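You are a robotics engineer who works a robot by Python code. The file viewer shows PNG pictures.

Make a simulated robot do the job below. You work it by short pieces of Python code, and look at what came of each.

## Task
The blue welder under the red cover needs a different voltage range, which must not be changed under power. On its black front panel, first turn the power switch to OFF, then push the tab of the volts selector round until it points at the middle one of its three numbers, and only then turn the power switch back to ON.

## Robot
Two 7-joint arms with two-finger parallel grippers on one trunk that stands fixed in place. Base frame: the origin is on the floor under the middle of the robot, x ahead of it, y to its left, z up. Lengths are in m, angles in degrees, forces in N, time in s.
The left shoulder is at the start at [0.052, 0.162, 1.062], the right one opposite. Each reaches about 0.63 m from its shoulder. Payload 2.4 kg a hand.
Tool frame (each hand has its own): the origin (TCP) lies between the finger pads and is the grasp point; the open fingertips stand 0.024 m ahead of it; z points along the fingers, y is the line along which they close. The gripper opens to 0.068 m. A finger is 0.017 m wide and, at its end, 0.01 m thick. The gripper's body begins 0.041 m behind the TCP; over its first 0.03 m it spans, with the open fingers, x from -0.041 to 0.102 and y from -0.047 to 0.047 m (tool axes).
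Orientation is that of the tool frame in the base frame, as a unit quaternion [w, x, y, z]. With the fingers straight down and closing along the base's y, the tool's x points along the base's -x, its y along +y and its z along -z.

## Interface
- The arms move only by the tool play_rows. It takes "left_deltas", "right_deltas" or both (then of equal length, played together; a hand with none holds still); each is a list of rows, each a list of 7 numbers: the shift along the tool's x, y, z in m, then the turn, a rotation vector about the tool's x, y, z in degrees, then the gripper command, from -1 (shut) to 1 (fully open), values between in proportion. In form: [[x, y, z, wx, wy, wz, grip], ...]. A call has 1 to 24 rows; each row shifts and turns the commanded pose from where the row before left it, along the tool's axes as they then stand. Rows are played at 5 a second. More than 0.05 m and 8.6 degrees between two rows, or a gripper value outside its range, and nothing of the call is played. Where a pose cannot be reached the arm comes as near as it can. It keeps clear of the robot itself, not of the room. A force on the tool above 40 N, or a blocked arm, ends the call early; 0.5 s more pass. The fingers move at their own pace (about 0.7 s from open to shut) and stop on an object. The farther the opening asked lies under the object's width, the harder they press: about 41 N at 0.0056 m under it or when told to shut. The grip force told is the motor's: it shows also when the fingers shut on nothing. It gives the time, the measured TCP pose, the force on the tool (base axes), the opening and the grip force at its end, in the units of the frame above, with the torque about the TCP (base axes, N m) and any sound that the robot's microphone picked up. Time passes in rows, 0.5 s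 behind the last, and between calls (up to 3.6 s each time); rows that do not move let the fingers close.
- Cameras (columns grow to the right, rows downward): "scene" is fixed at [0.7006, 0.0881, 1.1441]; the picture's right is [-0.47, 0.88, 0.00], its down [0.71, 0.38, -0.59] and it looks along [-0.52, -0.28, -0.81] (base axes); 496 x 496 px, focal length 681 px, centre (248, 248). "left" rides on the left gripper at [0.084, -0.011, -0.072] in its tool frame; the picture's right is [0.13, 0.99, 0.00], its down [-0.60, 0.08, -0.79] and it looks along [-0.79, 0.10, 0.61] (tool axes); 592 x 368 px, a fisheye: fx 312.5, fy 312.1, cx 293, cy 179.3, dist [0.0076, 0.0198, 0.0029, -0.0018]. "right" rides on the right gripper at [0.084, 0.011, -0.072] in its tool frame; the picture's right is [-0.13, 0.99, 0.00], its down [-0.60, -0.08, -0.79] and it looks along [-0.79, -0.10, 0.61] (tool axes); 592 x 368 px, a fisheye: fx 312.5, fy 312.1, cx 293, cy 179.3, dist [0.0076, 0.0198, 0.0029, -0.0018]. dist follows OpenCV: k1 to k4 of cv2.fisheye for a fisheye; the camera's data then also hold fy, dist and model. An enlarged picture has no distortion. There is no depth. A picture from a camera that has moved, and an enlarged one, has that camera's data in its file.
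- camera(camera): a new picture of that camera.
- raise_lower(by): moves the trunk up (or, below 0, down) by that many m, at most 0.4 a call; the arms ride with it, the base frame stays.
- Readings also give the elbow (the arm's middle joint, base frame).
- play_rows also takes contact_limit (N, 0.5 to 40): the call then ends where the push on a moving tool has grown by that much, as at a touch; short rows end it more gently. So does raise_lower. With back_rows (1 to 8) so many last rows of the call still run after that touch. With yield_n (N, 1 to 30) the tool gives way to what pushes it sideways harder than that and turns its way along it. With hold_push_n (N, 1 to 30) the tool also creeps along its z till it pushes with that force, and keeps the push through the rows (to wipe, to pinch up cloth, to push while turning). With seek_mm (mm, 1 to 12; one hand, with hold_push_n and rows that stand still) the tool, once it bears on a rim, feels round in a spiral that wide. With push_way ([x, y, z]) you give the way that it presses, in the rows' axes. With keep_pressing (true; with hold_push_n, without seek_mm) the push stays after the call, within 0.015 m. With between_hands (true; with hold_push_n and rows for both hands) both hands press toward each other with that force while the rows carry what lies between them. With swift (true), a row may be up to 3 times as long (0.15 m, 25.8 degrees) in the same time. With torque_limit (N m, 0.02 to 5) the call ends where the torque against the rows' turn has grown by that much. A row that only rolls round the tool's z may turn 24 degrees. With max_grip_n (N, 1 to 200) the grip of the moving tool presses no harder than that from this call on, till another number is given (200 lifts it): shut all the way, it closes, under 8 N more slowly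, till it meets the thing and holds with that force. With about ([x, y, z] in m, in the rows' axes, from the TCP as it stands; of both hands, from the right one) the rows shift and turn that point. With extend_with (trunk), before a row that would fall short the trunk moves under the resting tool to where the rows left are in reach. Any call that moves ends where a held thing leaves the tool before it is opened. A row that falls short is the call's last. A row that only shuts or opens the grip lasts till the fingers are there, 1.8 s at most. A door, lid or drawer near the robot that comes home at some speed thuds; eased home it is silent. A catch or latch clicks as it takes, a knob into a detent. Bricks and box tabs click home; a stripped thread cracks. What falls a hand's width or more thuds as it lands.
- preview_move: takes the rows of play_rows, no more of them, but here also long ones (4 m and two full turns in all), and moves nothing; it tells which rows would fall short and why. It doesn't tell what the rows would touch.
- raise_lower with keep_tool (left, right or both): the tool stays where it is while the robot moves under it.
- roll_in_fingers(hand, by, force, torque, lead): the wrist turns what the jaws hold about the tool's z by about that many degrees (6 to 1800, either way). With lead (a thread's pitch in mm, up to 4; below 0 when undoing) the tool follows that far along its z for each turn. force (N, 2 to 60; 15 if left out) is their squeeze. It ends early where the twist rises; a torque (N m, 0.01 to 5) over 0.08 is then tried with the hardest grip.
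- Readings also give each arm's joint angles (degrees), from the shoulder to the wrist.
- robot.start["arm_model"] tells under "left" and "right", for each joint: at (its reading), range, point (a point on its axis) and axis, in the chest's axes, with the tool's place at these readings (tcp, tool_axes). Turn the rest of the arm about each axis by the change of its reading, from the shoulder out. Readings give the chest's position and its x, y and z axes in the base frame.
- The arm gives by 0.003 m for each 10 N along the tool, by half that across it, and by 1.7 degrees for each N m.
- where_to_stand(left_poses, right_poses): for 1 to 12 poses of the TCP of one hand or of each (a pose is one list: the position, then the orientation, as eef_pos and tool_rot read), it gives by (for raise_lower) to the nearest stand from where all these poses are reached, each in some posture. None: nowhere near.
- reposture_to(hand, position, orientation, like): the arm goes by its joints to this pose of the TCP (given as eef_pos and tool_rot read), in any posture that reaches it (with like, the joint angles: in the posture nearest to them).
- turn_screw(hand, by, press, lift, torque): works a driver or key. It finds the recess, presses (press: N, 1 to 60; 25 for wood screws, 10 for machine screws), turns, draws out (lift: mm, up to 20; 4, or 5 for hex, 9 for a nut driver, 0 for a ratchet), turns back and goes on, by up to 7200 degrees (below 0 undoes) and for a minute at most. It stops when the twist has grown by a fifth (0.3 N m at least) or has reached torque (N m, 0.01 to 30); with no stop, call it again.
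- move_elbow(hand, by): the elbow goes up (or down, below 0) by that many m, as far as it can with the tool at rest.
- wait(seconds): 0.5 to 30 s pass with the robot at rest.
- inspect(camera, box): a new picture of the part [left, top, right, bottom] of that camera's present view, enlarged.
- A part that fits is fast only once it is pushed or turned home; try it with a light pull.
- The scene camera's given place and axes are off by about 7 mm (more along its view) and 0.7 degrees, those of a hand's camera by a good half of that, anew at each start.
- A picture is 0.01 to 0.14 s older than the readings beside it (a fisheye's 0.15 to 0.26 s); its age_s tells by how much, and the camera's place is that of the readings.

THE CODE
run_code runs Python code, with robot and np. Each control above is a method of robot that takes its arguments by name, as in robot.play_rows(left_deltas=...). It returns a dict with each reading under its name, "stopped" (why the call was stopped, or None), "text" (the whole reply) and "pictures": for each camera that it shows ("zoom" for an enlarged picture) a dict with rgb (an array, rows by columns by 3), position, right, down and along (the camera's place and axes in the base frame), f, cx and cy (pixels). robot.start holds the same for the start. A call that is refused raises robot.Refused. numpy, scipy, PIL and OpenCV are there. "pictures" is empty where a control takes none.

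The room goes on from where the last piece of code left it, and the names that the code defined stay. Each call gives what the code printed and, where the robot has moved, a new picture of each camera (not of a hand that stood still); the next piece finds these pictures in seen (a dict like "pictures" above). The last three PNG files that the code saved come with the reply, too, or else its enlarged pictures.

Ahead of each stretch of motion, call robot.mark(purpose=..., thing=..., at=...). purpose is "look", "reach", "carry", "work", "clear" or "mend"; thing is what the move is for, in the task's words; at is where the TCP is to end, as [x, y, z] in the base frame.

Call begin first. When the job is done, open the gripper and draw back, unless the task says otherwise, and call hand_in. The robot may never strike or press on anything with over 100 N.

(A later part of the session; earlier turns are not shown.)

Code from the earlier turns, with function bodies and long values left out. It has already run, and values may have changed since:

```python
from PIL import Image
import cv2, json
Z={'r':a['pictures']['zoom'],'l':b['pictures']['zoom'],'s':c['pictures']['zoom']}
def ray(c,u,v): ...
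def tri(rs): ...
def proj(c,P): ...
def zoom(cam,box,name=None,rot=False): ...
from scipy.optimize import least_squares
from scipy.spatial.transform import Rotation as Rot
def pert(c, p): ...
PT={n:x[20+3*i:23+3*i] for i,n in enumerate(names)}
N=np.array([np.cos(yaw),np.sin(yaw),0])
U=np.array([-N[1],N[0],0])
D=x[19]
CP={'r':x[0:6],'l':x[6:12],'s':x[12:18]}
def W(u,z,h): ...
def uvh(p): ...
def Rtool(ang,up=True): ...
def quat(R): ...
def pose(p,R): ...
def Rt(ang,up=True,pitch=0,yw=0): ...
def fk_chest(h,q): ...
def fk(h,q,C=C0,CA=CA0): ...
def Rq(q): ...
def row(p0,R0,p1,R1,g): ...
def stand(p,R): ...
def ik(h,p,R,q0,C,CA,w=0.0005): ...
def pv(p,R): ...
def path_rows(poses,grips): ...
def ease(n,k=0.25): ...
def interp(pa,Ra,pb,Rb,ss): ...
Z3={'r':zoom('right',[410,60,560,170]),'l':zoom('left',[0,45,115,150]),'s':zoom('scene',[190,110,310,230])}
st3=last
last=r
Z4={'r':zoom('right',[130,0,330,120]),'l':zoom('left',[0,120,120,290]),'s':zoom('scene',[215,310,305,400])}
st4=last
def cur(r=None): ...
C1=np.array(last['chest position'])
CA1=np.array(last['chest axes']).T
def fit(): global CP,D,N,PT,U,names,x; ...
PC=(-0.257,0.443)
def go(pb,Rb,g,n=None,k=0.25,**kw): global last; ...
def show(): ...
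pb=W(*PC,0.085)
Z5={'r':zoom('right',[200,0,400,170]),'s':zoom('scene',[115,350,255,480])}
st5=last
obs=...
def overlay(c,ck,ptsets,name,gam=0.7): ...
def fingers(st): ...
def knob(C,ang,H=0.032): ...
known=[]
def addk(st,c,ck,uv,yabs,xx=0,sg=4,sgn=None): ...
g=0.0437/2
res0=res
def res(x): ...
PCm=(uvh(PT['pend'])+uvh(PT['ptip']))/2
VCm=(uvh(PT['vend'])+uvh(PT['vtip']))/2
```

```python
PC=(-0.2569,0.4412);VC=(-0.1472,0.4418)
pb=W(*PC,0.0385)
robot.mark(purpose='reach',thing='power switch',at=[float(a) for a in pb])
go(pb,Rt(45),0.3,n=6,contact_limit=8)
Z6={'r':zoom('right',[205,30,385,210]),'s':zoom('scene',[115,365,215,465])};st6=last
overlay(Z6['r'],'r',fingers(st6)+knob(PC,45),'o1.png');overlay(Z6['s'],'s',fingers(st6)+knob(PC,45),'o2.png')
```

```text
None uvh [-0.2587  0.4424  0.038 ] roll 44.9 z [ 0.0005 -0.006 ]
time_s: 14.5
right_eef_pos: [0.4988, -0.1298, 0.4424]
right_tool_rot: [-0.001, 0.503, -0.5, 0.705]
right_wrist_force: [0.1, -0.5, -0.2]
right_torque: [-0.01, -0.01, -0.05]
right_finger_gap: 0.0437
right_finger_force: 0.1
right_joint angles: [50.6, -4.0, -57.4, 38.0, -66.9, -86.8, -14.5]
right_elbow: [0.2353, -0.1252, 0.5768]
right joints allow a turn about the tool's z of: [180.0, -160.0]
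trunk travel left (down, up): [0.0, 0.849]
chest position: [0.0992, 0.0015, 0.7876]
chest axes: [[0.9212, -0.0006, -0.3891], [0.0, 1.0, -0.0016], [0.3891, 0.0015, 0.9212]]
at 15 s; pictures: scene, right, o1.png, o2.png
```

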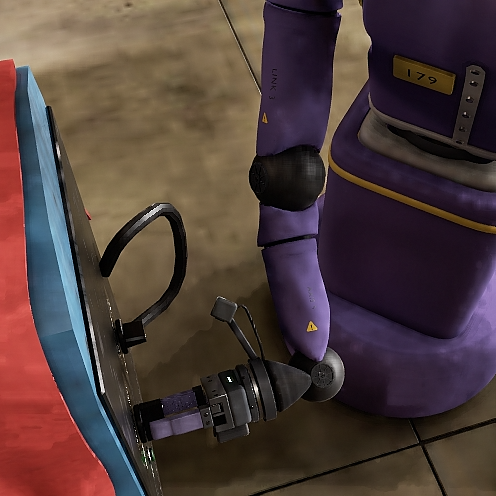

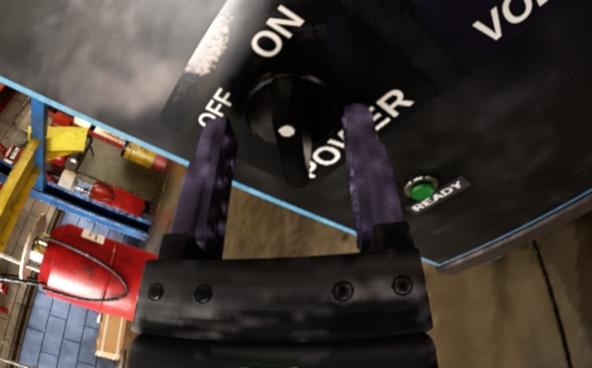

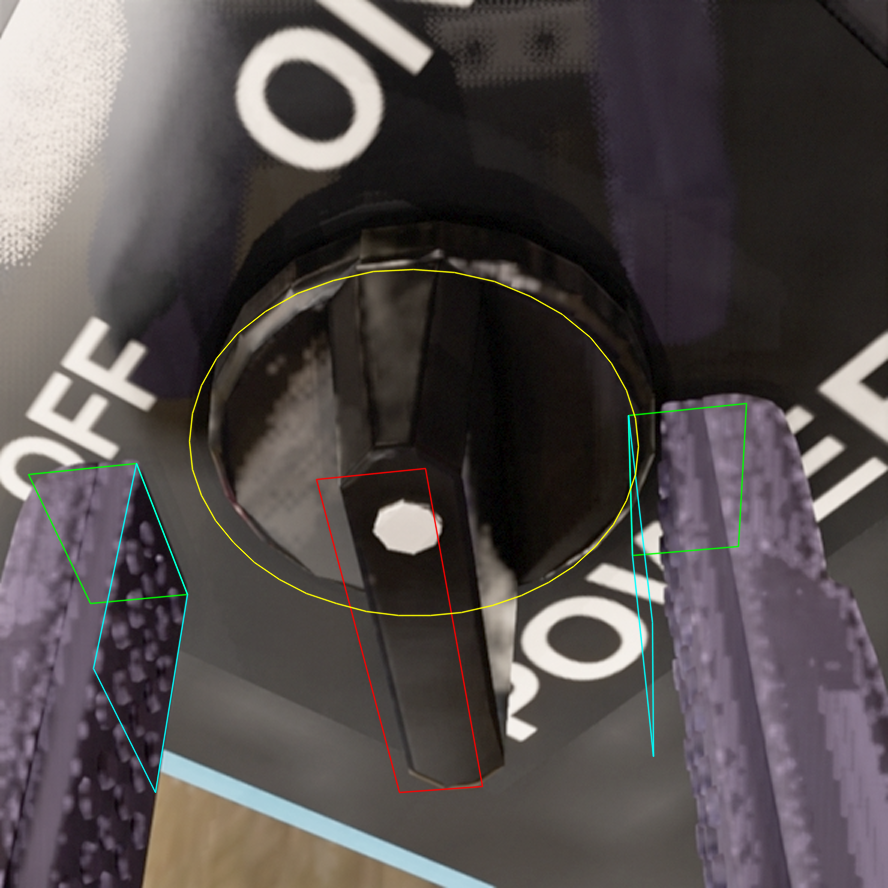

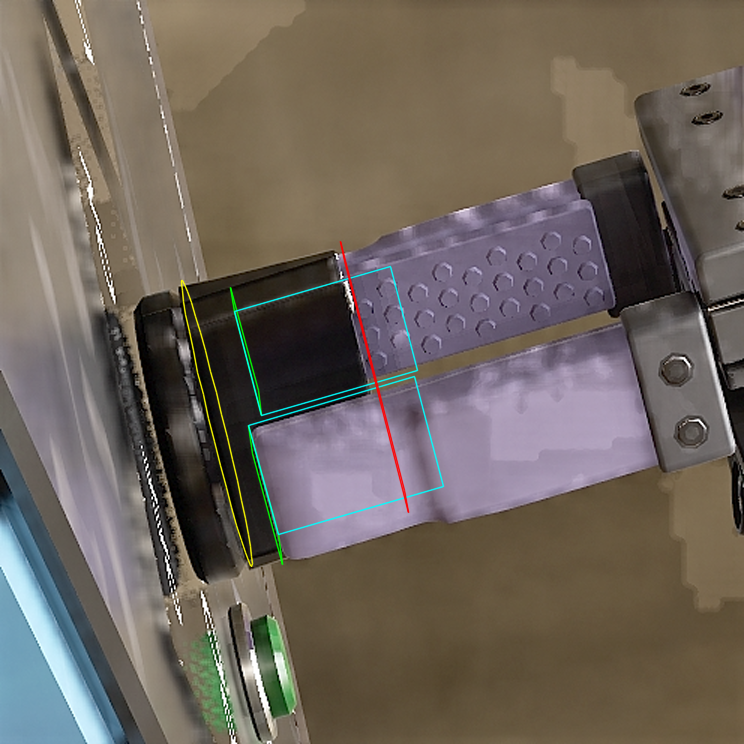

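```python
# right camera in the tool frame, fitted to the fingertips
def toolcam(c):
    c2=dict(c);c2['position']=np.array([0.0843,0.0105,-0.0723])
    al=np.array([-0.7863,-0.102,0.6092]);al/=np.linalg.norm(al);ri=np.array([-0.13,0.9915,0.0]);ri-=al*(ri@al);ri/=np.linalg.norm(ri)
    c2['along']=al;c2['right']=ri;c2['down']=np.cross(al,ri);return pert(c2,CP['r']+dT)
dT=np.zeros(6)
g=0.0437/2+0.001
kf=[(Z6['r'],(0.0085,-g,0.0235),(136/1.5,464/1.5)),(Z6['r'],(0.0085,g,0.0235),(662/1.5,404/1.5)),(Z5['r'],(0.0085,-g,0.0235),(156/1.5,620/1.5)),(Z5['r'],(0.0085,g,0.0235),(607/1.5,570/1.5))]
def f(d):
    global dT
    dT=np.array([d[0],d[1],0,0,0,0]);return np.concatenate([proj(toolcam(c),p)-uv for c,p,uv in kf])
s_=least_squares(f,[0,0],x_scale=0.001);f(s_.x);print(dT,s_.fun)
def tpt(c,uv,z):
    o,d=ray(toolcam(c),*uv);return o+d*(z-o[2])/d[2]
for zt in (0.0055,0.0065,0.0075):
    a=tpt(Z6['r'],(394/1.5,445/1.5),zt);b=tpt(Z6['r'],(457/1.5,786/1.5),zt);dd=tpt(Z6['r'],(407/1.5,527/1.5),zt)
    print(zt,a,b,dd,'mid',(a+b)/2,'len',np.linalg.norm(a-b),np.degrees(np.arctan2((a-b)[1],(a-b)[0])))
print(tpt(Z6['r'],(209/1.5,425/1.5),0.031),tpt(Z6['r'],(657/1.5,420/1.5),0.031))
```

```text
[-0.0015  0.0001  0.      0.      0.      0.    ] [ 2.135  -2.9544 -1.7121  1.8436  0.9863 -0.9726 -1.3179  2.0771]
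0.0055 [0.0223 0.0027 0.0055] [-0.0193  0.0021  0.0055] [0.0144 0.0024 0.0055] mid [0.0015 0.0024 0.0055] len 0.04165290204566128 0.8327251679455578
0.0065 [0.0215 0.0025 0.0065] [-0.0207  0.0019  0.0065] [0.0134 0.0023 0.0065] mid [0.0004 0.0022 0.0065] len 0.042198064445738655 0.8327251679455584
0.0075 [0.0207 0.0024 0.0075] [-0.0221  0.0018  0.0075] [0.0125 0.0021 0.0075] mid [-0.0007  0.0021  0.0075] len 0.04274322684581604 0.8327251679455564
[ 0.0055 -0.0181  0.031 ] [0.0008 0.0232 0.031 ]
at 15 s; pictures: none, as the robot has not moved
```

```python
robot.mark(purpose='work',thing='power switch',at=[float(a) for a in W(*PC,0.038)])
last=robot.play_rows(right_deltas=[[0.0003,0.0022,0,0,0,0.5,-1],[0,0,0,0,0,0,-1]],max_grip_n=25);show()
stg=last
if 0.005<last['right_finger_gap']<0.014 and np.linalg.norm(last['right_wrist_force'])<12:
    ds=np.diff(ease(13,0.25))*-90
    last=robot.play_rows(right_deltas=[[0,0,0,0,0,float(a),-1] for a in ds],torque_limit=0.7);show()
    Z7={'r':zoom('right',[170,0,420,220]),'s':zoom('scene',[115,375,215,475])};st7=last
```

```text
None uvh [-0.2568  0.4405  0.0369] roll 45.3 z [-0.0008 -0.0001]
time_s: 15.6
right_eef_pos: [0.4982, -0.1319, 0.4405]
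right_tool_rot: [-0.004, 0.5, -0.5, 0.707]
right_wrist_force: [0.4, -0.2, 0.1]
right_torque: [-0.01, 0.01, 0.0]
right_finger_gap: 0.0191
right_finger_force: 0.1
right_joint angles: [50.6, -4.1, -57.5, 37.2, -67.2, -86.7, -13.1]
right_elbow: [0.2353, -0.1252, 0.5768]
right joints allow a turn about the tool's z of: [180.0, -160.0]
trunk travel left (down, up): [0.0, 0.849]
chest position: [0.0992, 0.0015, 0.7876]
chest axes: [[0.9212, -0.0006, -0.3891], [0.0, 1.0, -0.0016], [0.3891, 0.0015, 0.9212]]
at 16 s; pictures: scene, right
```

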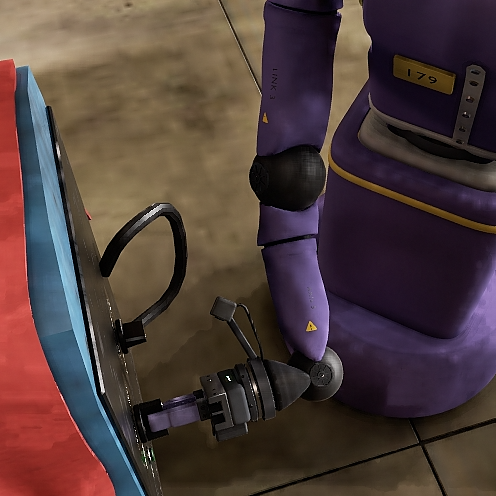

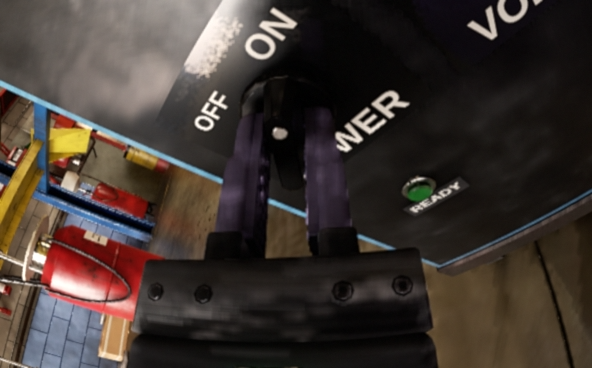

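```python
last=robot.play_rows(right_deltas=[[0,0,0,0,0,0,-1]],max_grip_n=25);show()
stg=last
if 0.005<last['right_finger_gap']<0.014 and np.linalg.norm(last['right_wrist_force'])<12:
    ds=np.diff(ease(13,0.25))*-90
    last=robot.play_rows(right_deltas=[[0,0,0,0,0,float(a),-1] for a in ds],torque_limit=0.7);show()
    Z7={'r':zoom('right',[170,0,420,220]),'s':zoom('scene',[115,375,215,475])};st7=last
```

```text
None uvh [-0.2568  0.441   0.0372] roll 45.3 z [0.0041 0.0033]
time_s: 16.4
right_eef_pos: [0.498, -0.1318, 0.441]
right_tool_rot: [-0.002, 0.498, -0.5, 0.708]
right_wrist_force: [-2.0, -1.1, 4.2]
right_mean force: [-2.01, -1.57, 4.9]
right_torque: [0.03, 0.01, 0.01]
right_finger_gap: 0.0117
right_finger_force: 24.9
right_joint angles: [50.8, -4.4, -57.5, 36.3, -67.2, -86.7, -12.9]
right_elbow: [0.2378, -0.1218, 0.579]
right joints allow a turn about the tool's z of: [180.0, -160.0]
trunk travel left (down, up): [0.0, 0.849]
chest position: [0.0989, 0.0008, 0.7866]
chest axes: [[0.9216, -0.0008, -0.3881], [0.0002, 1.0, -0.0016], [0.3881, 0.0014, 0.9216]]
None uvh [-0.259   0.4415  0.0394] roll -44.7 z [-0.0035  0.0026]
time_s: 19.3
right_eef_pos: [0.498, -0.1286, 0.4415]
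right_tool_rot: [0.497, 0.706, 0.001, 0.504]
right_wrist_force: [4.6, 1.4, 2.3]
right_torque: [-0.07, -0.15, 0.26]
right_finger_gap: 0.0117
right_finger_force: 24.4
right_joint angles: [52.4, -3.7, -62.8, 36.2, -62.0, -88.2, -101.9]
right_elbow: [0.2404, -0.1225, 0.5793]
right joints allow a turn about the tool's z of: [270.0, -70.0]
trunk travel left (down, up): [0.0, 0.849]
chest position: [0.0991, 0.0007, 0.7854]
chest axes: [[0.9212, -0.0007, -0.3892], [0.0, 1.0, -0.002], [0.3892, 0.0018, 0.9212]]
heard: click
at 19 s; pictures: scene, right, 250_zoom.png, 251_zoom.png
```

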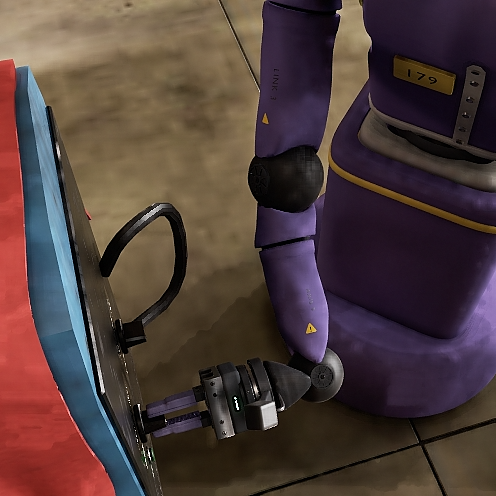

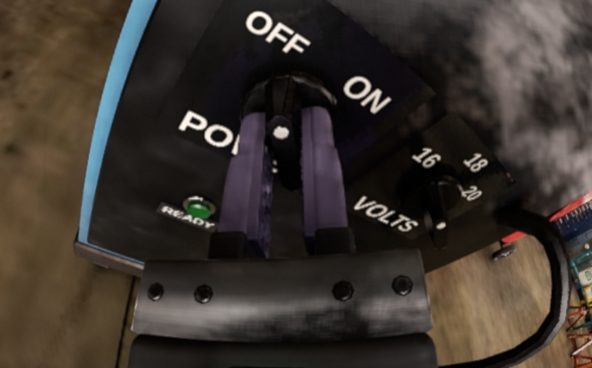

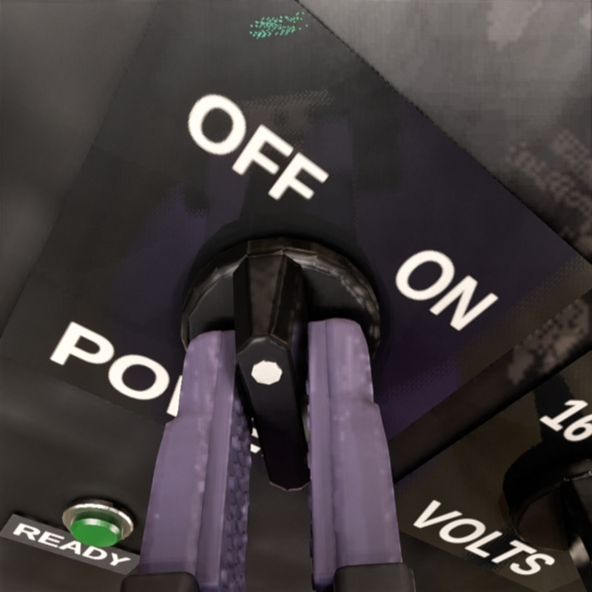

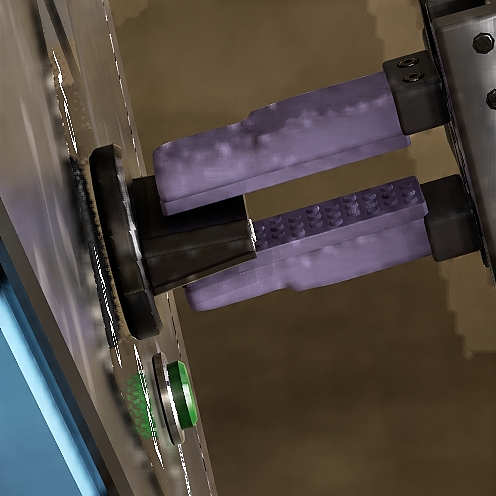

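```python
Z7['v']=zoom('right',[345,110,525,280])
Z7['sv']=zoom('scene',[95,295,185,385])
overlay(Z7['v'],'r',knob(VC,-60),'o1.png');overlay(Z7['sv'],'s',knob(VC,-60),'o2.png')
def barpt(C,ang,al,ac,h):
    a=np.radians(ang);b=np.array([np.sin(a),np.cos(a)]);c=np.array([np.cos(a),-np.sin(a)])
    return W(*(np.array(C)+b*al+c*ac),h)
from scipy.interpolate import CubicSpline,PchipInterpolator
def spline(pts,rolls,n,k=0.2):
    pts=np.array(pts);d=np.concatenate([[0],np.cumsum(np.linalg.norm(np.diff(pts,axis=0),axis=1))]);d/=d[-1]
    q=np.array([uvh(p) for p in pts]);f=PchipInterpolator(d,q);fr=PchipInterpolator(d,rolls)
    return [(W(*f(s)),Rt(float(fr(s)))) for s in ease(n,k)]
p,R=cur();u_=uvh(p)
pS=barpt(VC,-60,0.014,-0.021,0.062)
way=spline([p,W(u_[0],u_[1],0.060),W(u_[0]+0.015,u_[1]-0.001,0.073),W(uvh(pS)[0]-0.015,uvh(pS)[1]+0.001,0.073),pS],[-45,-45,-47,-58,-60],12)
way[0]=(p,R)
for pp,RR in way: print(uvh(pp))
push=[(barpt(VC,a,0.014,-0.016,0.038),Rt(a)) for a in (-60,-30,0)]
print(robot.preview_move(right_deltas=path_rows(way+push,[0]*20))['text'])
q=last['right_joint angles']
for pp,RR in way[::3]+push:
    q,e1,e2=ik('right',pp,RR,q,C1,CA1);print(np.round(q),round(e1,1),uvh(fk('right',q,C1,CA1)[2][3]))
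```

```text
[-0.259   0.4415  0.0394]
[-0.259   0.4415  0.0442]
[-0.259   0.4415  0.0535]
[-0.2579  0.4414  0.0635]
[-0.2479  0.4408  0.0721]
[-0.2375  0.4398  0.073 ]
[-0.2261  0.4381  0.073 ]
[-0.214  0.436  0.073]
[-0.2018  0.4339  0.073 ]
[-0.1904  0.4322  0.073 ]
[-0.1802  0.4312  0.0715]
[-0.173   0.4308  0.0652]
[-0.1698  0.4306  0.062 ]
every row is in reach
[  53.   -5.  -63.   33.  -62.  -87. -100.] 0.0 [-0.0899  0.5842  0.2288]
[  50.   -5.  -64.   39.  -63.  -91. -103.] 0.0 [-0.0822  0.5775  0.2364]
[  44.    4.  -65.   54.  -63.  -96. -112.] 0.0 [-0.042   0.5622  0.2276]
[  39.   11.  -66.   64.  -63.  -98. -119.] 0.0 [-0.0069  0.5561  0.2188]
[  38.   16.  -66.   68.  -63.  -98. -121.] 0.0 [0.0122 0.5568 0.2094]
[  39.   19.  -65.   69.  -61.  -95. -121.] 0.0 [0.0155 0.5613 0.1974]
[ 37.  19. -61.  73. -64. -94. -95.] 0.0 [0.0227 0.56   0.1994]
[ 34.  21. -58.  78. -66. -93. -69.] 0.0 [0.0338 0.5589 0.202 ]
at 19 s; pictures: scene, o1.png, o2.png
```

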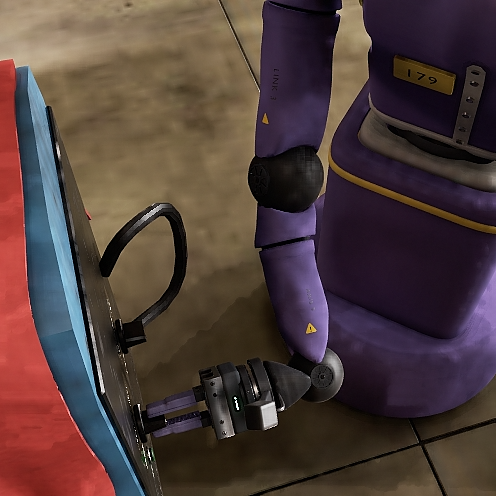

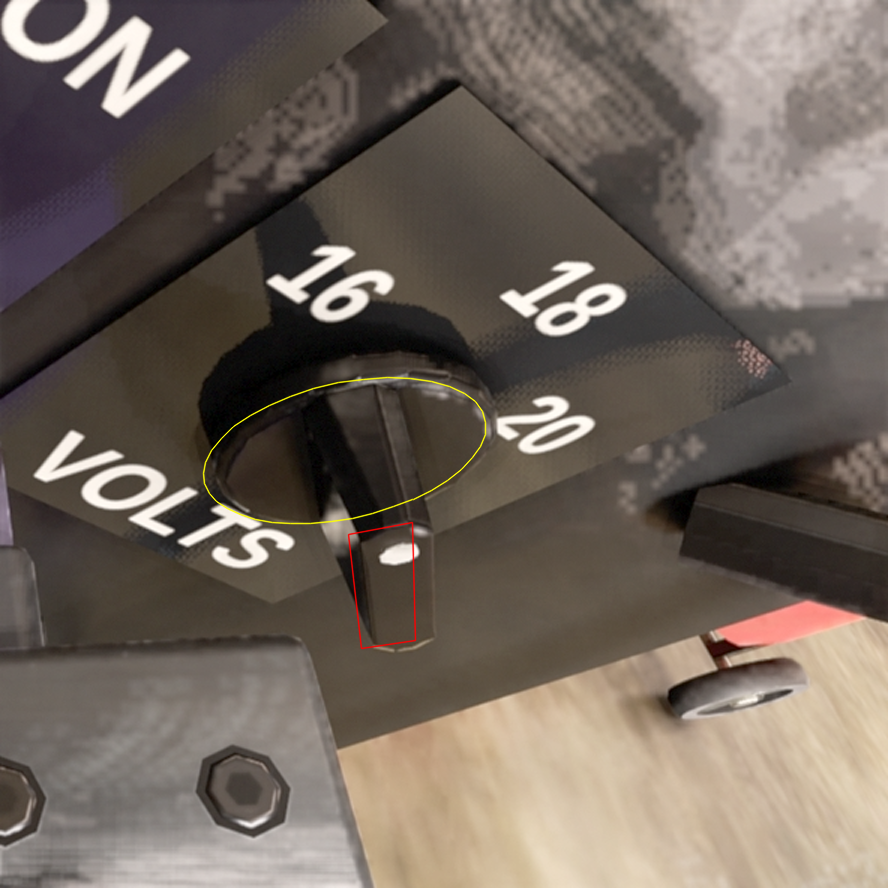

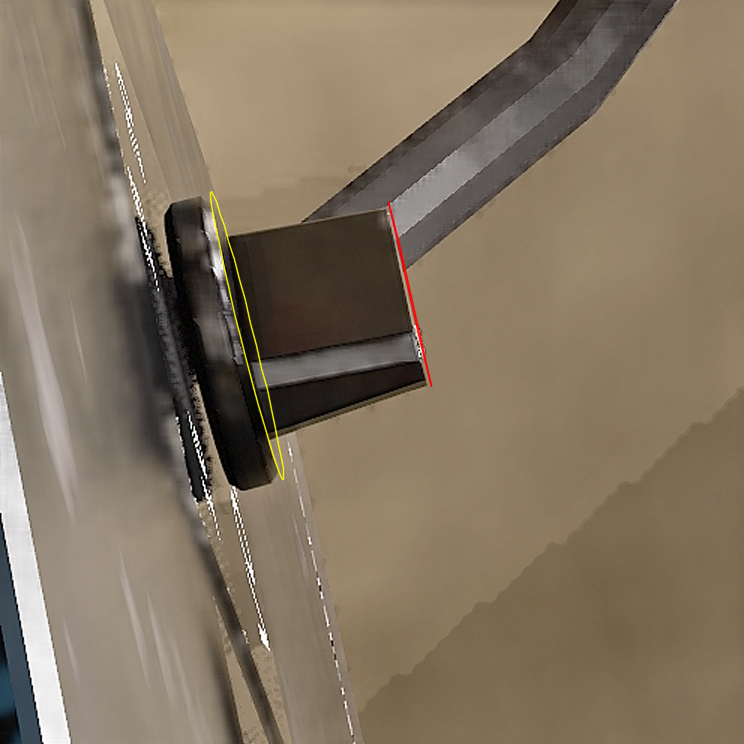

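```python
robot.mark(purpose='clear',thing='power switch',at=[float(a) for a in way[4][0]])
last=robot.play_rows(right_deltas=[[0,0,0,0,0,0,-0.2]]);show()
assert last['right_finger_gap']>0.02
way[0]=cur()
robot.mark(purpose='reach',thing='tab of the volts selector',at=[float(a) for a in pS])
last=robot.play_rows(right_deltas=path_rows(way,[-0.2]*5+[-1]*7));show()
Z8={'r':zoom('right',[220,0,400,180]),'s':zoom('scene',[95,285,205,395])};st8=last
overlay(Z8['r'],'r',fingers(st8)+knob(VC,-60),'o1.png');overlay(Z8['s'],'s',fingers(st8)+knob(VC,-60),'o2.png')
```

```text
None uvh [-0.2592  0.4431  0.0383] roll -44.8 z [-0.0039  0.0036]
time_s: 21.4
right_eef_pos: [0.4989, -0.1293, 0.4431]
right_tool_rot: [0.498, 0.706, 0.002, 0.504]
right_wrist_force: [-1.1, 0.4, 0.7]
right_mean force: [0.34, 0.26, -0.11]
right_torque: [0.01, -0.01, 0.03]
right_finger_gap: 0.0269
right_finger_force: 0.2
right_joint angles: [52.3, -3.4, -62.8, 37.3, -62.0, -88.5, -102.9]
right_elbow: [0.24, -0.1254, 0.579]
right joints allow a turn about the tool's z of: [270.0, -70.0]
trunk travel left (down, up): [0.0, 0.849]
chest position: [0.099, 0.0004, 0.7853]
chest axes: [[0.9212, -0.0006, -0.3891], [0.0, 1.0, -0.0016], [0.3891, 0.0015, 0.9212]]
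None uvh [-0.1677  0.4297  0.0638] roll -59.8 z [ 0.0054 -0.0017]
time_s: 24.3
right_eef_pos: [0.4164, -0.1764, 0.4297]
right_tool_rot: [0.56, 0.702, 0.091, 0.431]
right_wrist_force: [0.0, 0.8, -0.3]
right_torque: [-0.01, -0.02, 0.01]
right_finger_gap: 0.0001
right_finger_force: 15.4
right_joint angles: [36.9, 16.1, -65.8, 69.8, -63.4, -98.7, -122.1]
right_elbow: [0.1833, -0.2057, 0.5537]
right joints allow a turn about the tool's z of: [290.0, -70.0]
trunk travel left (down, up): [0.0, 0.849]
chest position: [0.0993, 0.0007, 0.7875]
chest axes: [[0.9214, -0.0004, -0.3887], [0.0, 1.0, -0.0011], [0.3887, 0.001, 0.9214]]
at 24 s; pictures: scene, right, o1.png, o2.png
```

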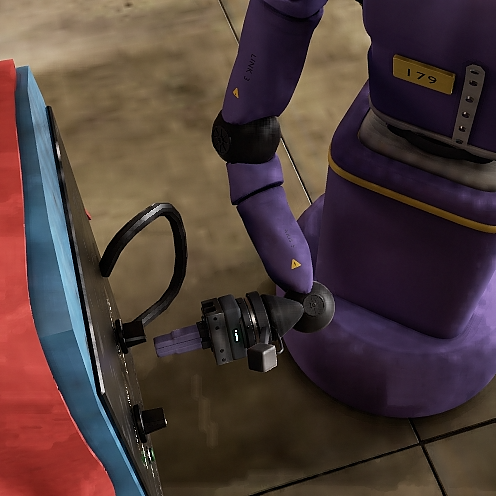

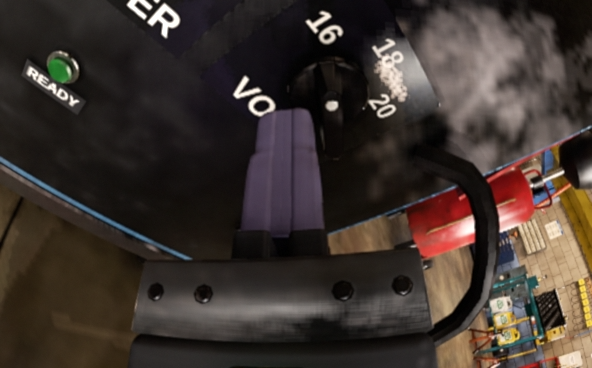

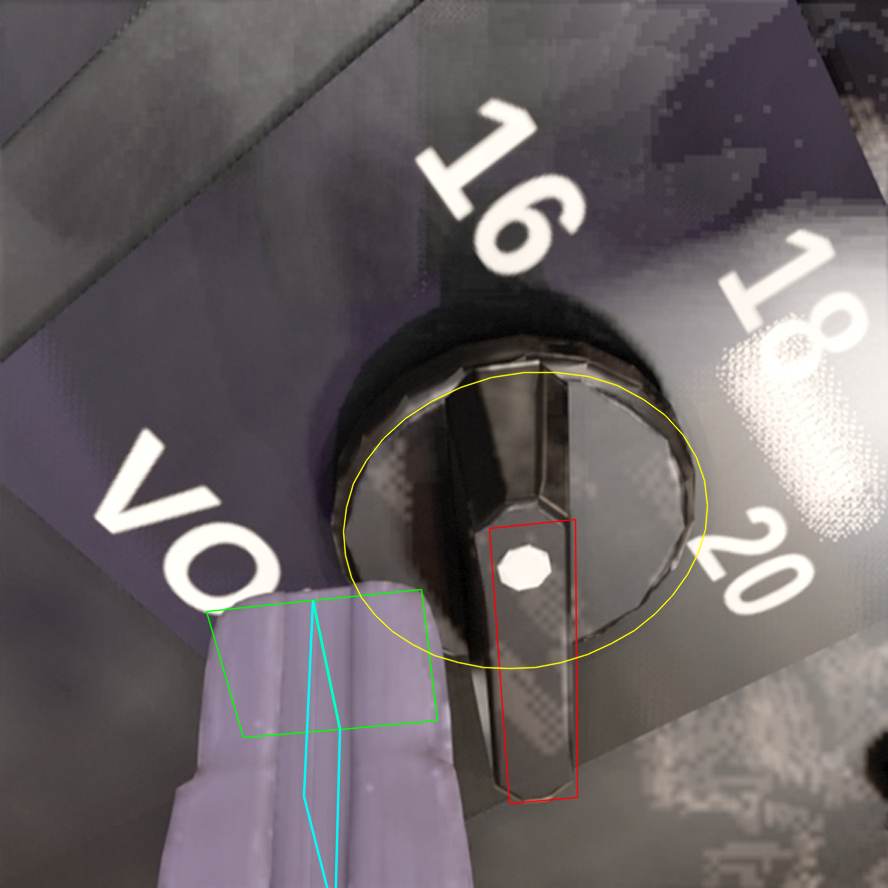

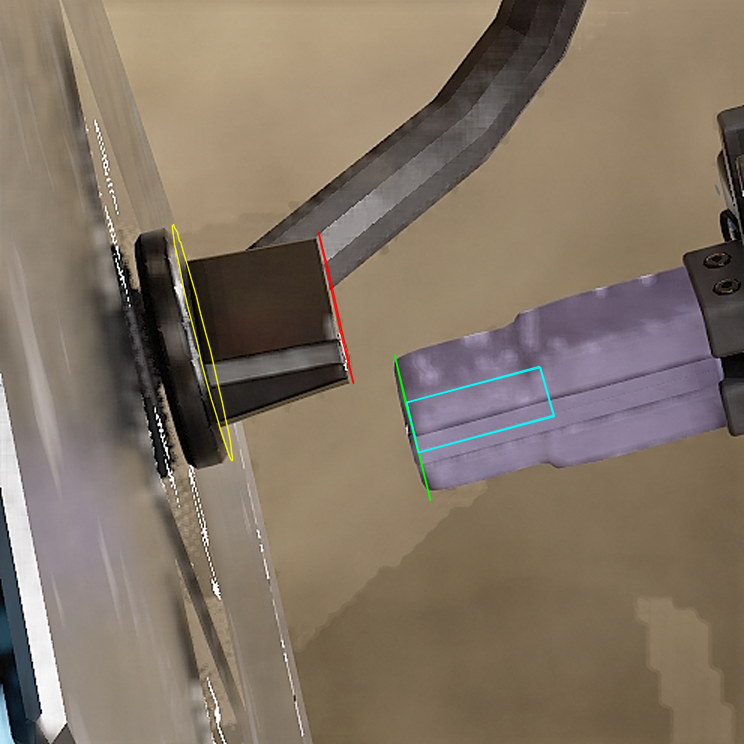

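```python
p,R=cur();zt=uvh(p)[2]-0.0318
a=tpt(Z8['r'],(521/1.5,497/1.5),zt);b=tpt(Z8['r'],(536/1.5,800/1.5),zt)
mid=(a+b)/2;print(a,b,mid,np.linalg.norm(a-b),np.degrees(np.arctan2((a-b)[1],(a-b)[0])),uvh(p+R@mid))
print('finger edges',tpt(Z8['r'],(205/1.5,690/1.5),0.012),tpt(Z8['r'],(445/1.5,680/1.5),0.012))
VCm=uvh(p+R@mid)[:2];VC=tuple((VCm+np.array(VC))/2);print(VC)
pb=barpt(VC,-60,0.013,-0.020,0.0375)
robot.mark(purpose='reach',thing='tab of the volts selector',at=[float(a) for a in pb])
go(pb,Rt(-60),-1,n=4,contact_limit=6)
Z9={'r':zoom('right',[230,30,430,230]),'s':zoom('scene',[95,285,205,395])};st9=last
overlay(Z9['r'],'r',fingers(st9)+knob(VC,-60),'o1.png');overlay(Z9['s'],'s',fingers(st9)+knob(VC,-60),'o2.png')
```

```text
[0.0101 0.019  0.032 ] [-0.0329  0.0193  0.032 ] [-0.0114  0.0191  0.032 ] 0.04296081260296429 -0.27401156423250705 [-0.148   0.4405  0.0319]
finger edges [ 0.0084 -0.0097  0.012 ] [0.007  0.0111 0.012 ]
(np.float64(-0.147601934811008), np.float64(0.44113215127931943))
None uvh [-0.1692  0.4301  0.0374] roll -59.8 z [ 0.0054 -0.0017]
time_s: 26.3
right_eef_pos: [0.4362, -0.1939, 0.4301]
right_tool_rot: [0.56, 0.702, 0.091, 0.431]
right_wrist_force: [-0.3, 0.0, 0.5]
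right_torque: [0.01, -0.01, 0.02]
right_finger_gap: 0.0001
right_finger_force: 15.7
right_joint angles: [39.3, 17.4, -64.3, 67.1, -61.6, -94.7, -120.9]
right_elbow: [0.1933, -0.21, 0.5571]
right joints allow a turn about the tool's z of: [290.0, -90.0]
trunk travel left (down, up): [0.0, 0.849]
chest position: [0.0994, 0.0006, 0.7875]
chest axes: [[0.9213, -0.0004, -0.3888], [0.0, 1.0, -0.0011], [0.3888, 0.001, 0.9213]]
at 26 s; pictures: scene, right, o1.png, o2.png
```

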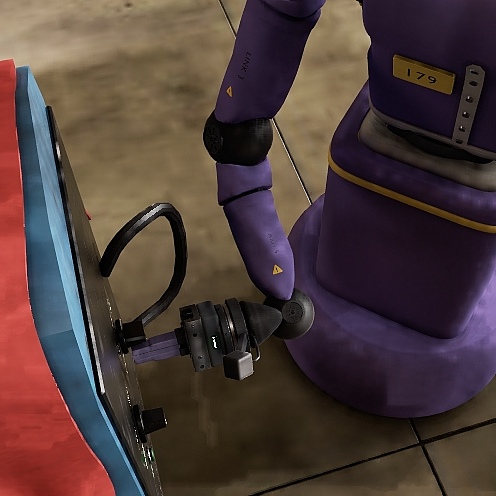

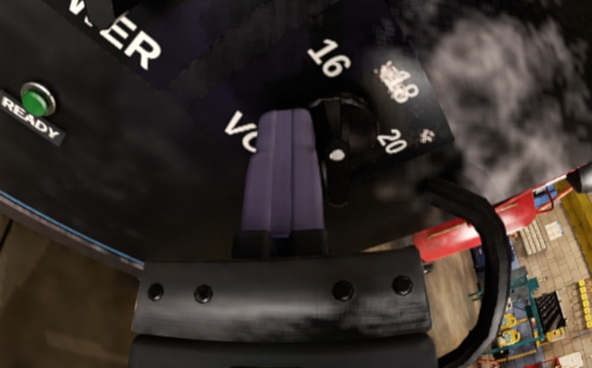

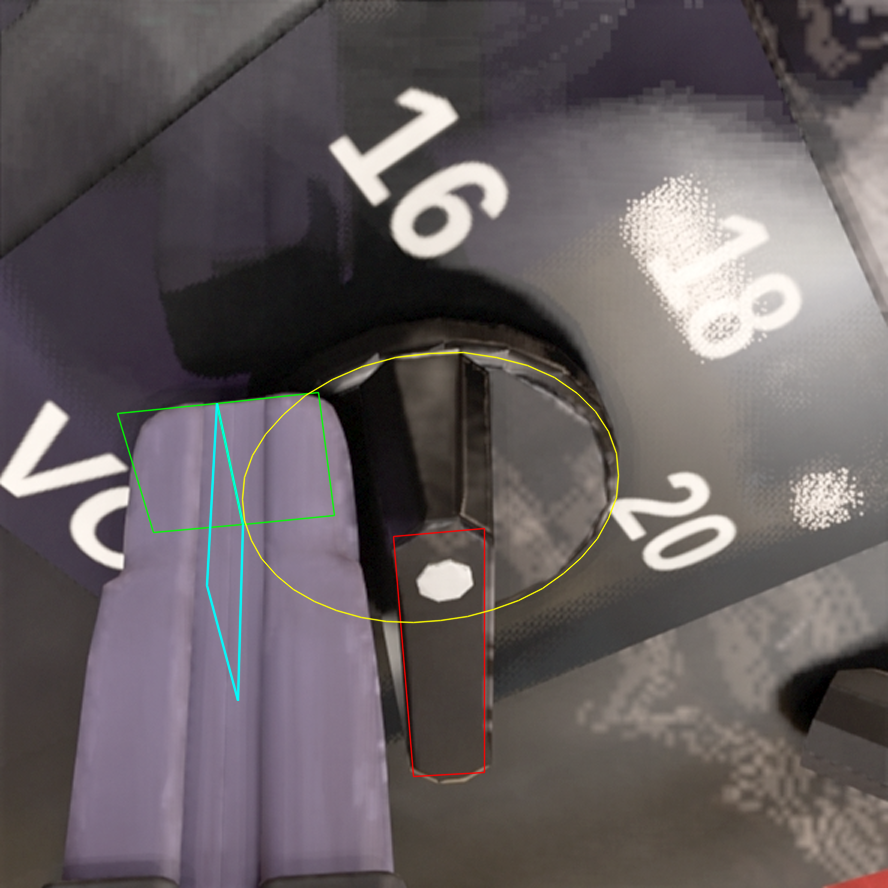

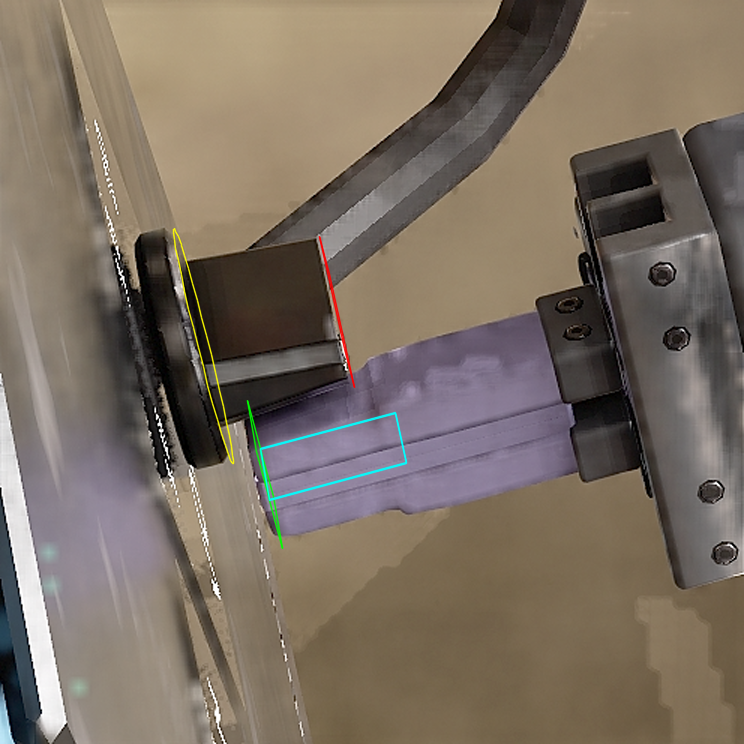

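```python
ss=ease(11,0.25)
angs=-60+59*ss
acr=np.interp(np.arange(12),[0,2,11],[-0.0203,-0.017,-0.017])
arc=[(barpt(VC,a,0.013,c,0.0375),Rt(a)) for a,c in zip(angs,acr)];arc[0]=cur()
robot.mark(purpose='work',thing='tab of the volts selector',at=[float(a) for a in arc[-1][0]])
last=robot.play_rows(right_deltas=path_rows(arc,[-1]*11),contact_limit=22);show()
Z10={'r':zoom('right',[230,20,440,230]),'s':zoom('scene',[95,285,205,395])};st10=last
overlay(Z10['r'],'r',knob(VC,0),'o1.png');overlay(Z10['s'],'s',knob(VC,0),'o2.png')
```

```text
None uvh [-0.1667  0.4513  0.036 ] roll -1.1 z [0.0018 0.0031]
time_s: 29.0
right_eef_pos: [0.4355, -0.1966, 0.4513]
right_tool_rot: [0.276, 0.655, -0.263, 0.652]
right_wrist_force: [-0.3, -0.9, -0.1]
right_torque: [-0.01, -0.01, 0.0]
right_finger_gap: 0.0001
right_finger_force: 16.0
right_joint angles: [34.3, 19.6, -56.6, 77.7, -67.3, -92.9, -70.0]
right_elbow: [0.1745, -0.2201, 0.5558]
right joints allow a turn about the tool's z of: [240.0, -120.0]
trunk travel left (down, up): [0.0, 0.849]
chest position: [0.0993, 0.0006, 0.7875]
chest axes: [[0.9214, -0.0005, -0.3887], [0.0001, 1.0, -0.001], [0.3887, 0.0009, 0.9214]]
at 29 s; pictures: scene, right, o1.png, o2.png
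```

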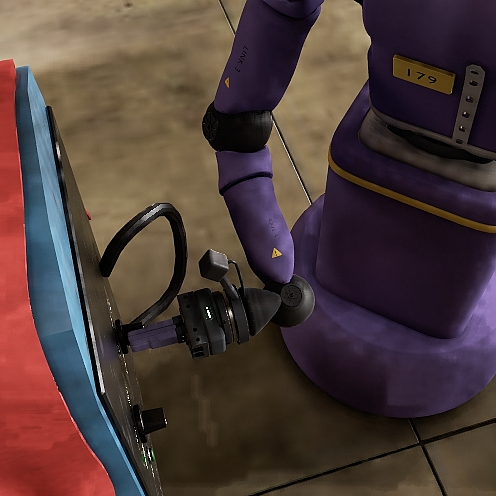

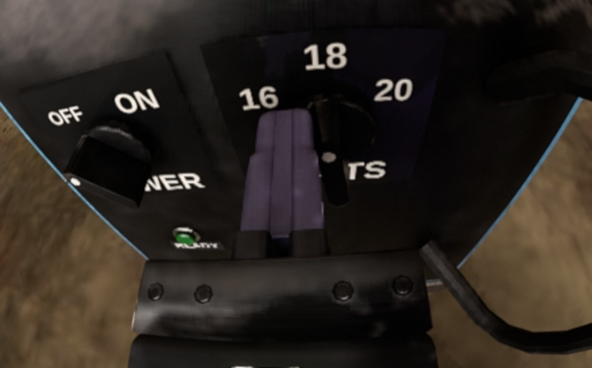

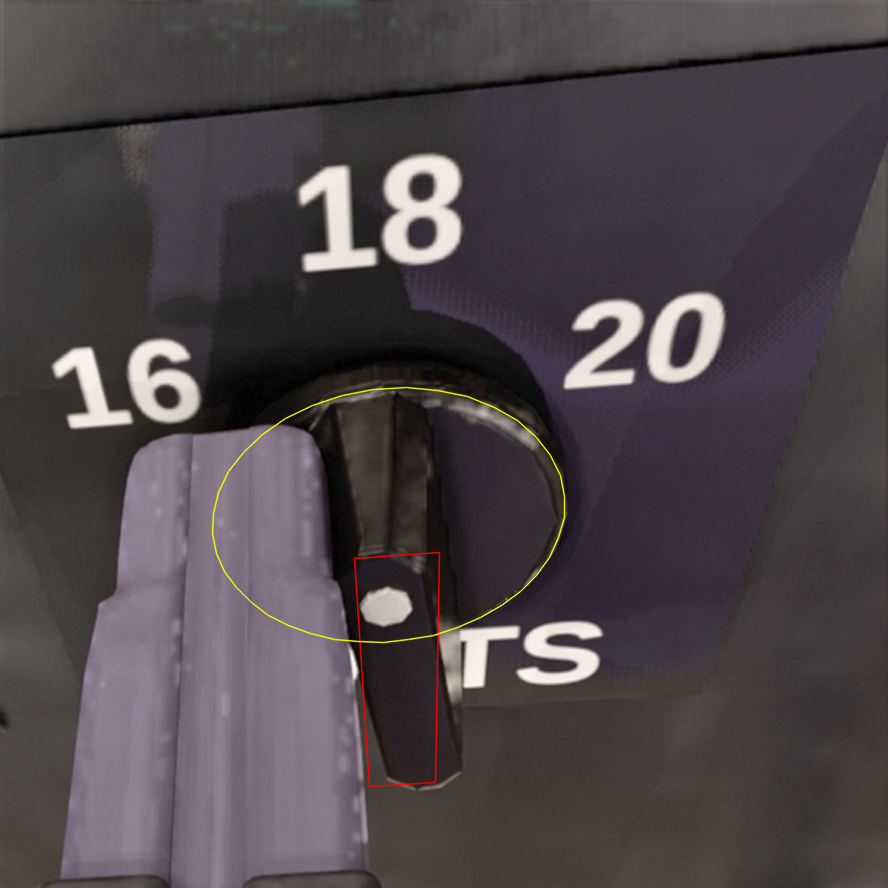

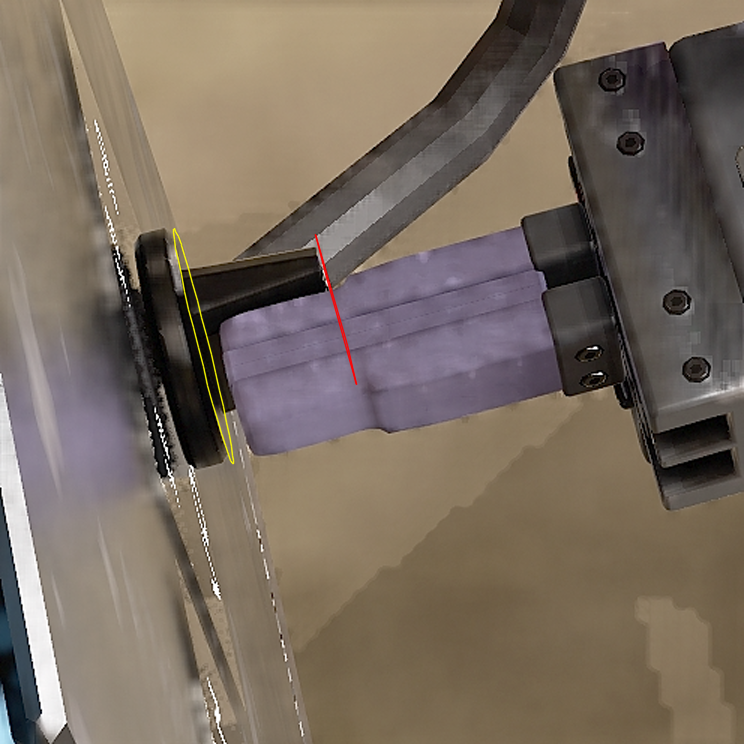

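```python
def onh(c,uv,h,ck='r'):
    o,d=ray(pert(c,CP[ck]),*uv);t=(D+h-o@N)/(d@N);return uvh(o+t*d)
def ang(a,b): return np.degrees(np.arctan2(a[0]-b[0],a[1]-b[1]))
c=Z10['r']
a=onh(c,(378/1.5,550/1.5),0.032);b=onh(c,(428/1.5,790/1.5),0.032);dd=onh(c,(386/1.5,607/1.5),0.032)
print(a,b,dd,ang(a,b),ang(dd,b),(a+b)/2)
l16=onh(c,(127/1.5,384/1.5),0);l18=onh(c,(381/1.5,212/1.5),0);l20=onh(c,(645/1.5,341/1.5),0);print(l16,l18,l20,ang(l20,l16))
e1=onh(c,(0,137/1.5),0);e2=onh(c,(887/1.5,46/1.5),0);print(ang(e2,e1))
p,R=cur();zt=uvh(p)[2]-0.0318
a=tpt(c,(378/1.5,550/1.5),zt);b=tpt(c,(428/1.5,790/1.5),zt);print(a,b,(a+b)/2,np.degrees(np.arctan2((a-b)[1],(a-b)[0])))
c=Z9['r'];a=onh(c,(444/1.5,514/1.5),0.032);b=onh(c,(452/1.5,783/1.5),0.032);print('before',ang(a,b))
im=Z10['r']['rgb'];Image.fromarray((255*(im/255.)**0.45).astype(np.uint8)).crop((170,220,400,560)).resize((690,1020),Image.LANCZOS).save('o1.png')
```

```text
[-0.1493  0.462   0.032 ] [-0.1444  0.4195  0.032 ] [-0.1487  0.4538  0.032 ] -6.546170152312215 -7.166965559072812 [-0.1468  0.4407  0.032 ]
[-0.1763  0.4593  0.    ] [-0.1467  0.4772  0.    ] [-0.1182  0.4588  0.    ] 90.47302006355031
90.55785702031578
[0.0089 0.0154 0.0042] [-0.0339  0.0195  0.0042] [-0.0125  0.0174  0.0042] -5.384854186726504
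before -59.73830099182717
at 29 s; pictures: o1.png
```

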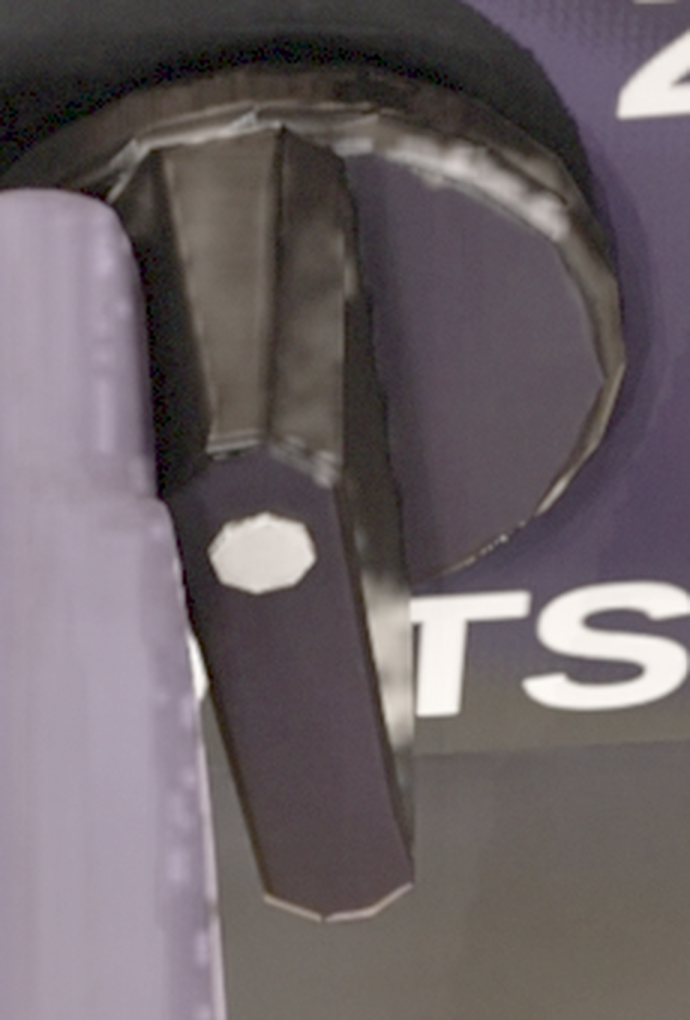

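```python
robot.mark(purpose='work',thing='tab of the volts selector',at=[float(a) for a in barpt(VC,6,0.013,-0.017,0.037)])
last=robot.play_rows(right_deltas=[[0,0,0,0,0,a,-1] for a in (2.5,3,1.7)],about=[-0.0125,0.0174,0.0],contact_limit=15);show()
Z11={'r':zoom('right',[230,20,440,230])};st11=last
overlay(Z11['r'],'r',knob(VC,0),'o1.png',gam=0.5)
```

```text
None uvh [-0.1632  0.4547  0.037 ] roll 6.2 z [-0.0015  0.0017]
time_s: 29.9
right_eef_pos: [0.4323, -0.1984, 0.4547]
right_tool_rot: [0.233, 0.638, -0.303, 0.668]
right_wrist_force: [0.7, 0.0, 0.0]
right_torque: [0.02, -0.01, 0.01]
right_finger_gap: 0.0001
right_finger_force: 15.8
right_joint angles: [33.4, 20.0, -55.7, 79.2, -67.9, -92.5, -63.7]
right_elbow: [0.1694, -0.2222, 0.5529]
right joints allow a turn about the tool's z of: [240.0, -130.0]
trunk travel left (down, up): [0.0, 0.849]
chest position: [0.0994, 0.0006, 0.7875]
chest axes: [[0.9214, -0.0004, -0.3887], [0.0, 1.0, -0.001], [0.3887, 0.001, 0.9214]]
heard: click
at 30 s; pictures: scene, right, o1.png
```

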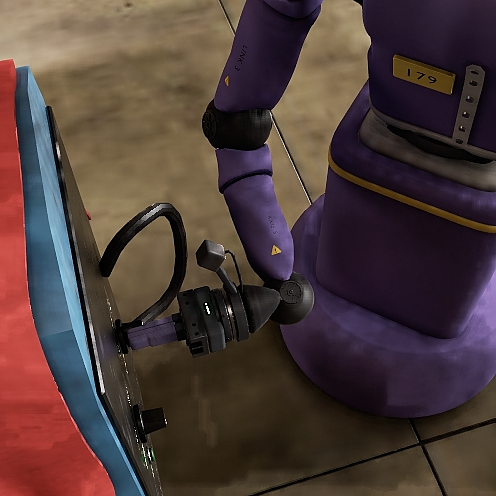

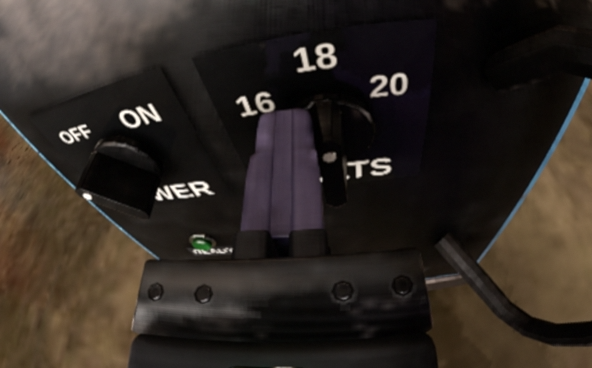

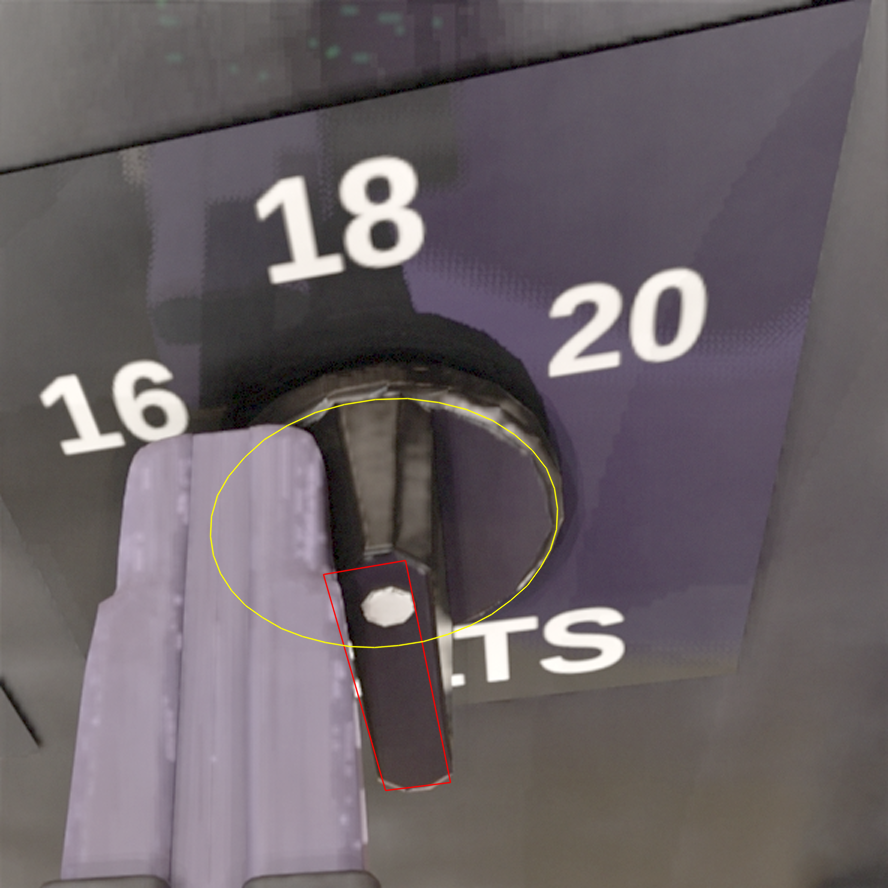

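```python
c=Z11['r'];a=onh(c,(381/1.5,550/1.5),0.032);b=onh(c,(416/1.5,790/1.5),0.032)
e1=onh(c,(0,174/1.5),0);e2=onh(c,(830/1.5,3/1.5),0);print('tab',ang(a,b),'plate edge',ang(e2,e1))
assert abs(ang(a,b))<4
p,R=cur();u_=uvh(p);PC=(-0.2572,0.4412)
pS=W(*PC,0.062)
way=spline([p,W(u_[0]-0.004,u_[1],0.058),W(u_[0]-0.02,u_[1]-0.002,0.073),W(PC[0]+0.014,PC[1]+0.002,0.073),pS],[6,5,-2,-41,-45],13);way[0]=(p,R)
rr=path_rows(way,[-1]*4+[0.2]*9)
print(max(np.linalg.norm(r[3:6]) for r in rr),[np.round(uvh(w[0])[2],3) for w in way],robot.preview_move(right_deltas=rr)['text'])
robot.mark(purpose='reach',thing='power switch',at=[float(a) for a in W(*PC,0.038)])
last=robot.play_rows(right_deltas=rr);show()
assert last['right_finger_gap']>0.035 and last['stopped'] is None
Z12={'r':zoom('right',[205,0,385,180]),'v':zoom('right',[345,80,525,250])};st12=last
overlay(Z12['r'],'r',fingers(st12)+knob(PC,-45),'o1.png');overlay(Z12['v'],'r',knob(VC,0),'o2.png',gam=0.5)
```

```text
tab 2.999546112391157 plate edge 91.94125540590251
8.579517203196929 [np.float64(0.037), np.float64(0.041), np.float64(0.049), np.float64(0.059), np.float64(0.069), np.float64(0.073), np.float64(0.073), np.float64(0.073), np.float64(0.073), np.float64(0.073), np.float64(0.073), np.float64(0.071), np.float64(0.065), np.float64(0.062)] every row is in reach
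None uvh [-0.2586  0.4406  0.0619] roll -45.1 z [-0.0013 -0.0047]
time_s: 33.0
right_eef_pos: [0.4817, -0.1131, 0.4406]
right_tool_rot: [0.498, 0.709, 0.003, 0.5]
right_wrist_force: [0.1, -0.3, -0.3]
right_torque: [0.0, 0.01, 0.0]
right_finger_gap: 0.0404
right_finger_force: 0.1
right_joint angles: [48.5, -4.3, -60.8, 41.7, -65.6, -91.1, -105.5]
right_elbow: [0.2285, -0.1245, 0.5749]
right joints allow a turn about the tool's z of: [280.0, -70.0]
trunk travel left (down, up): [0.0, 0.849]
chest position: [0.0996, 0.0011, 0.7875]
chest axes: [[0.9212, -0.0006, -0.389], [0.0, 1.0, -0.0017], [0.389, 0.0016, 0.9212]]
at 33 s; pictures: scene, right, o1.png, o2.png
```

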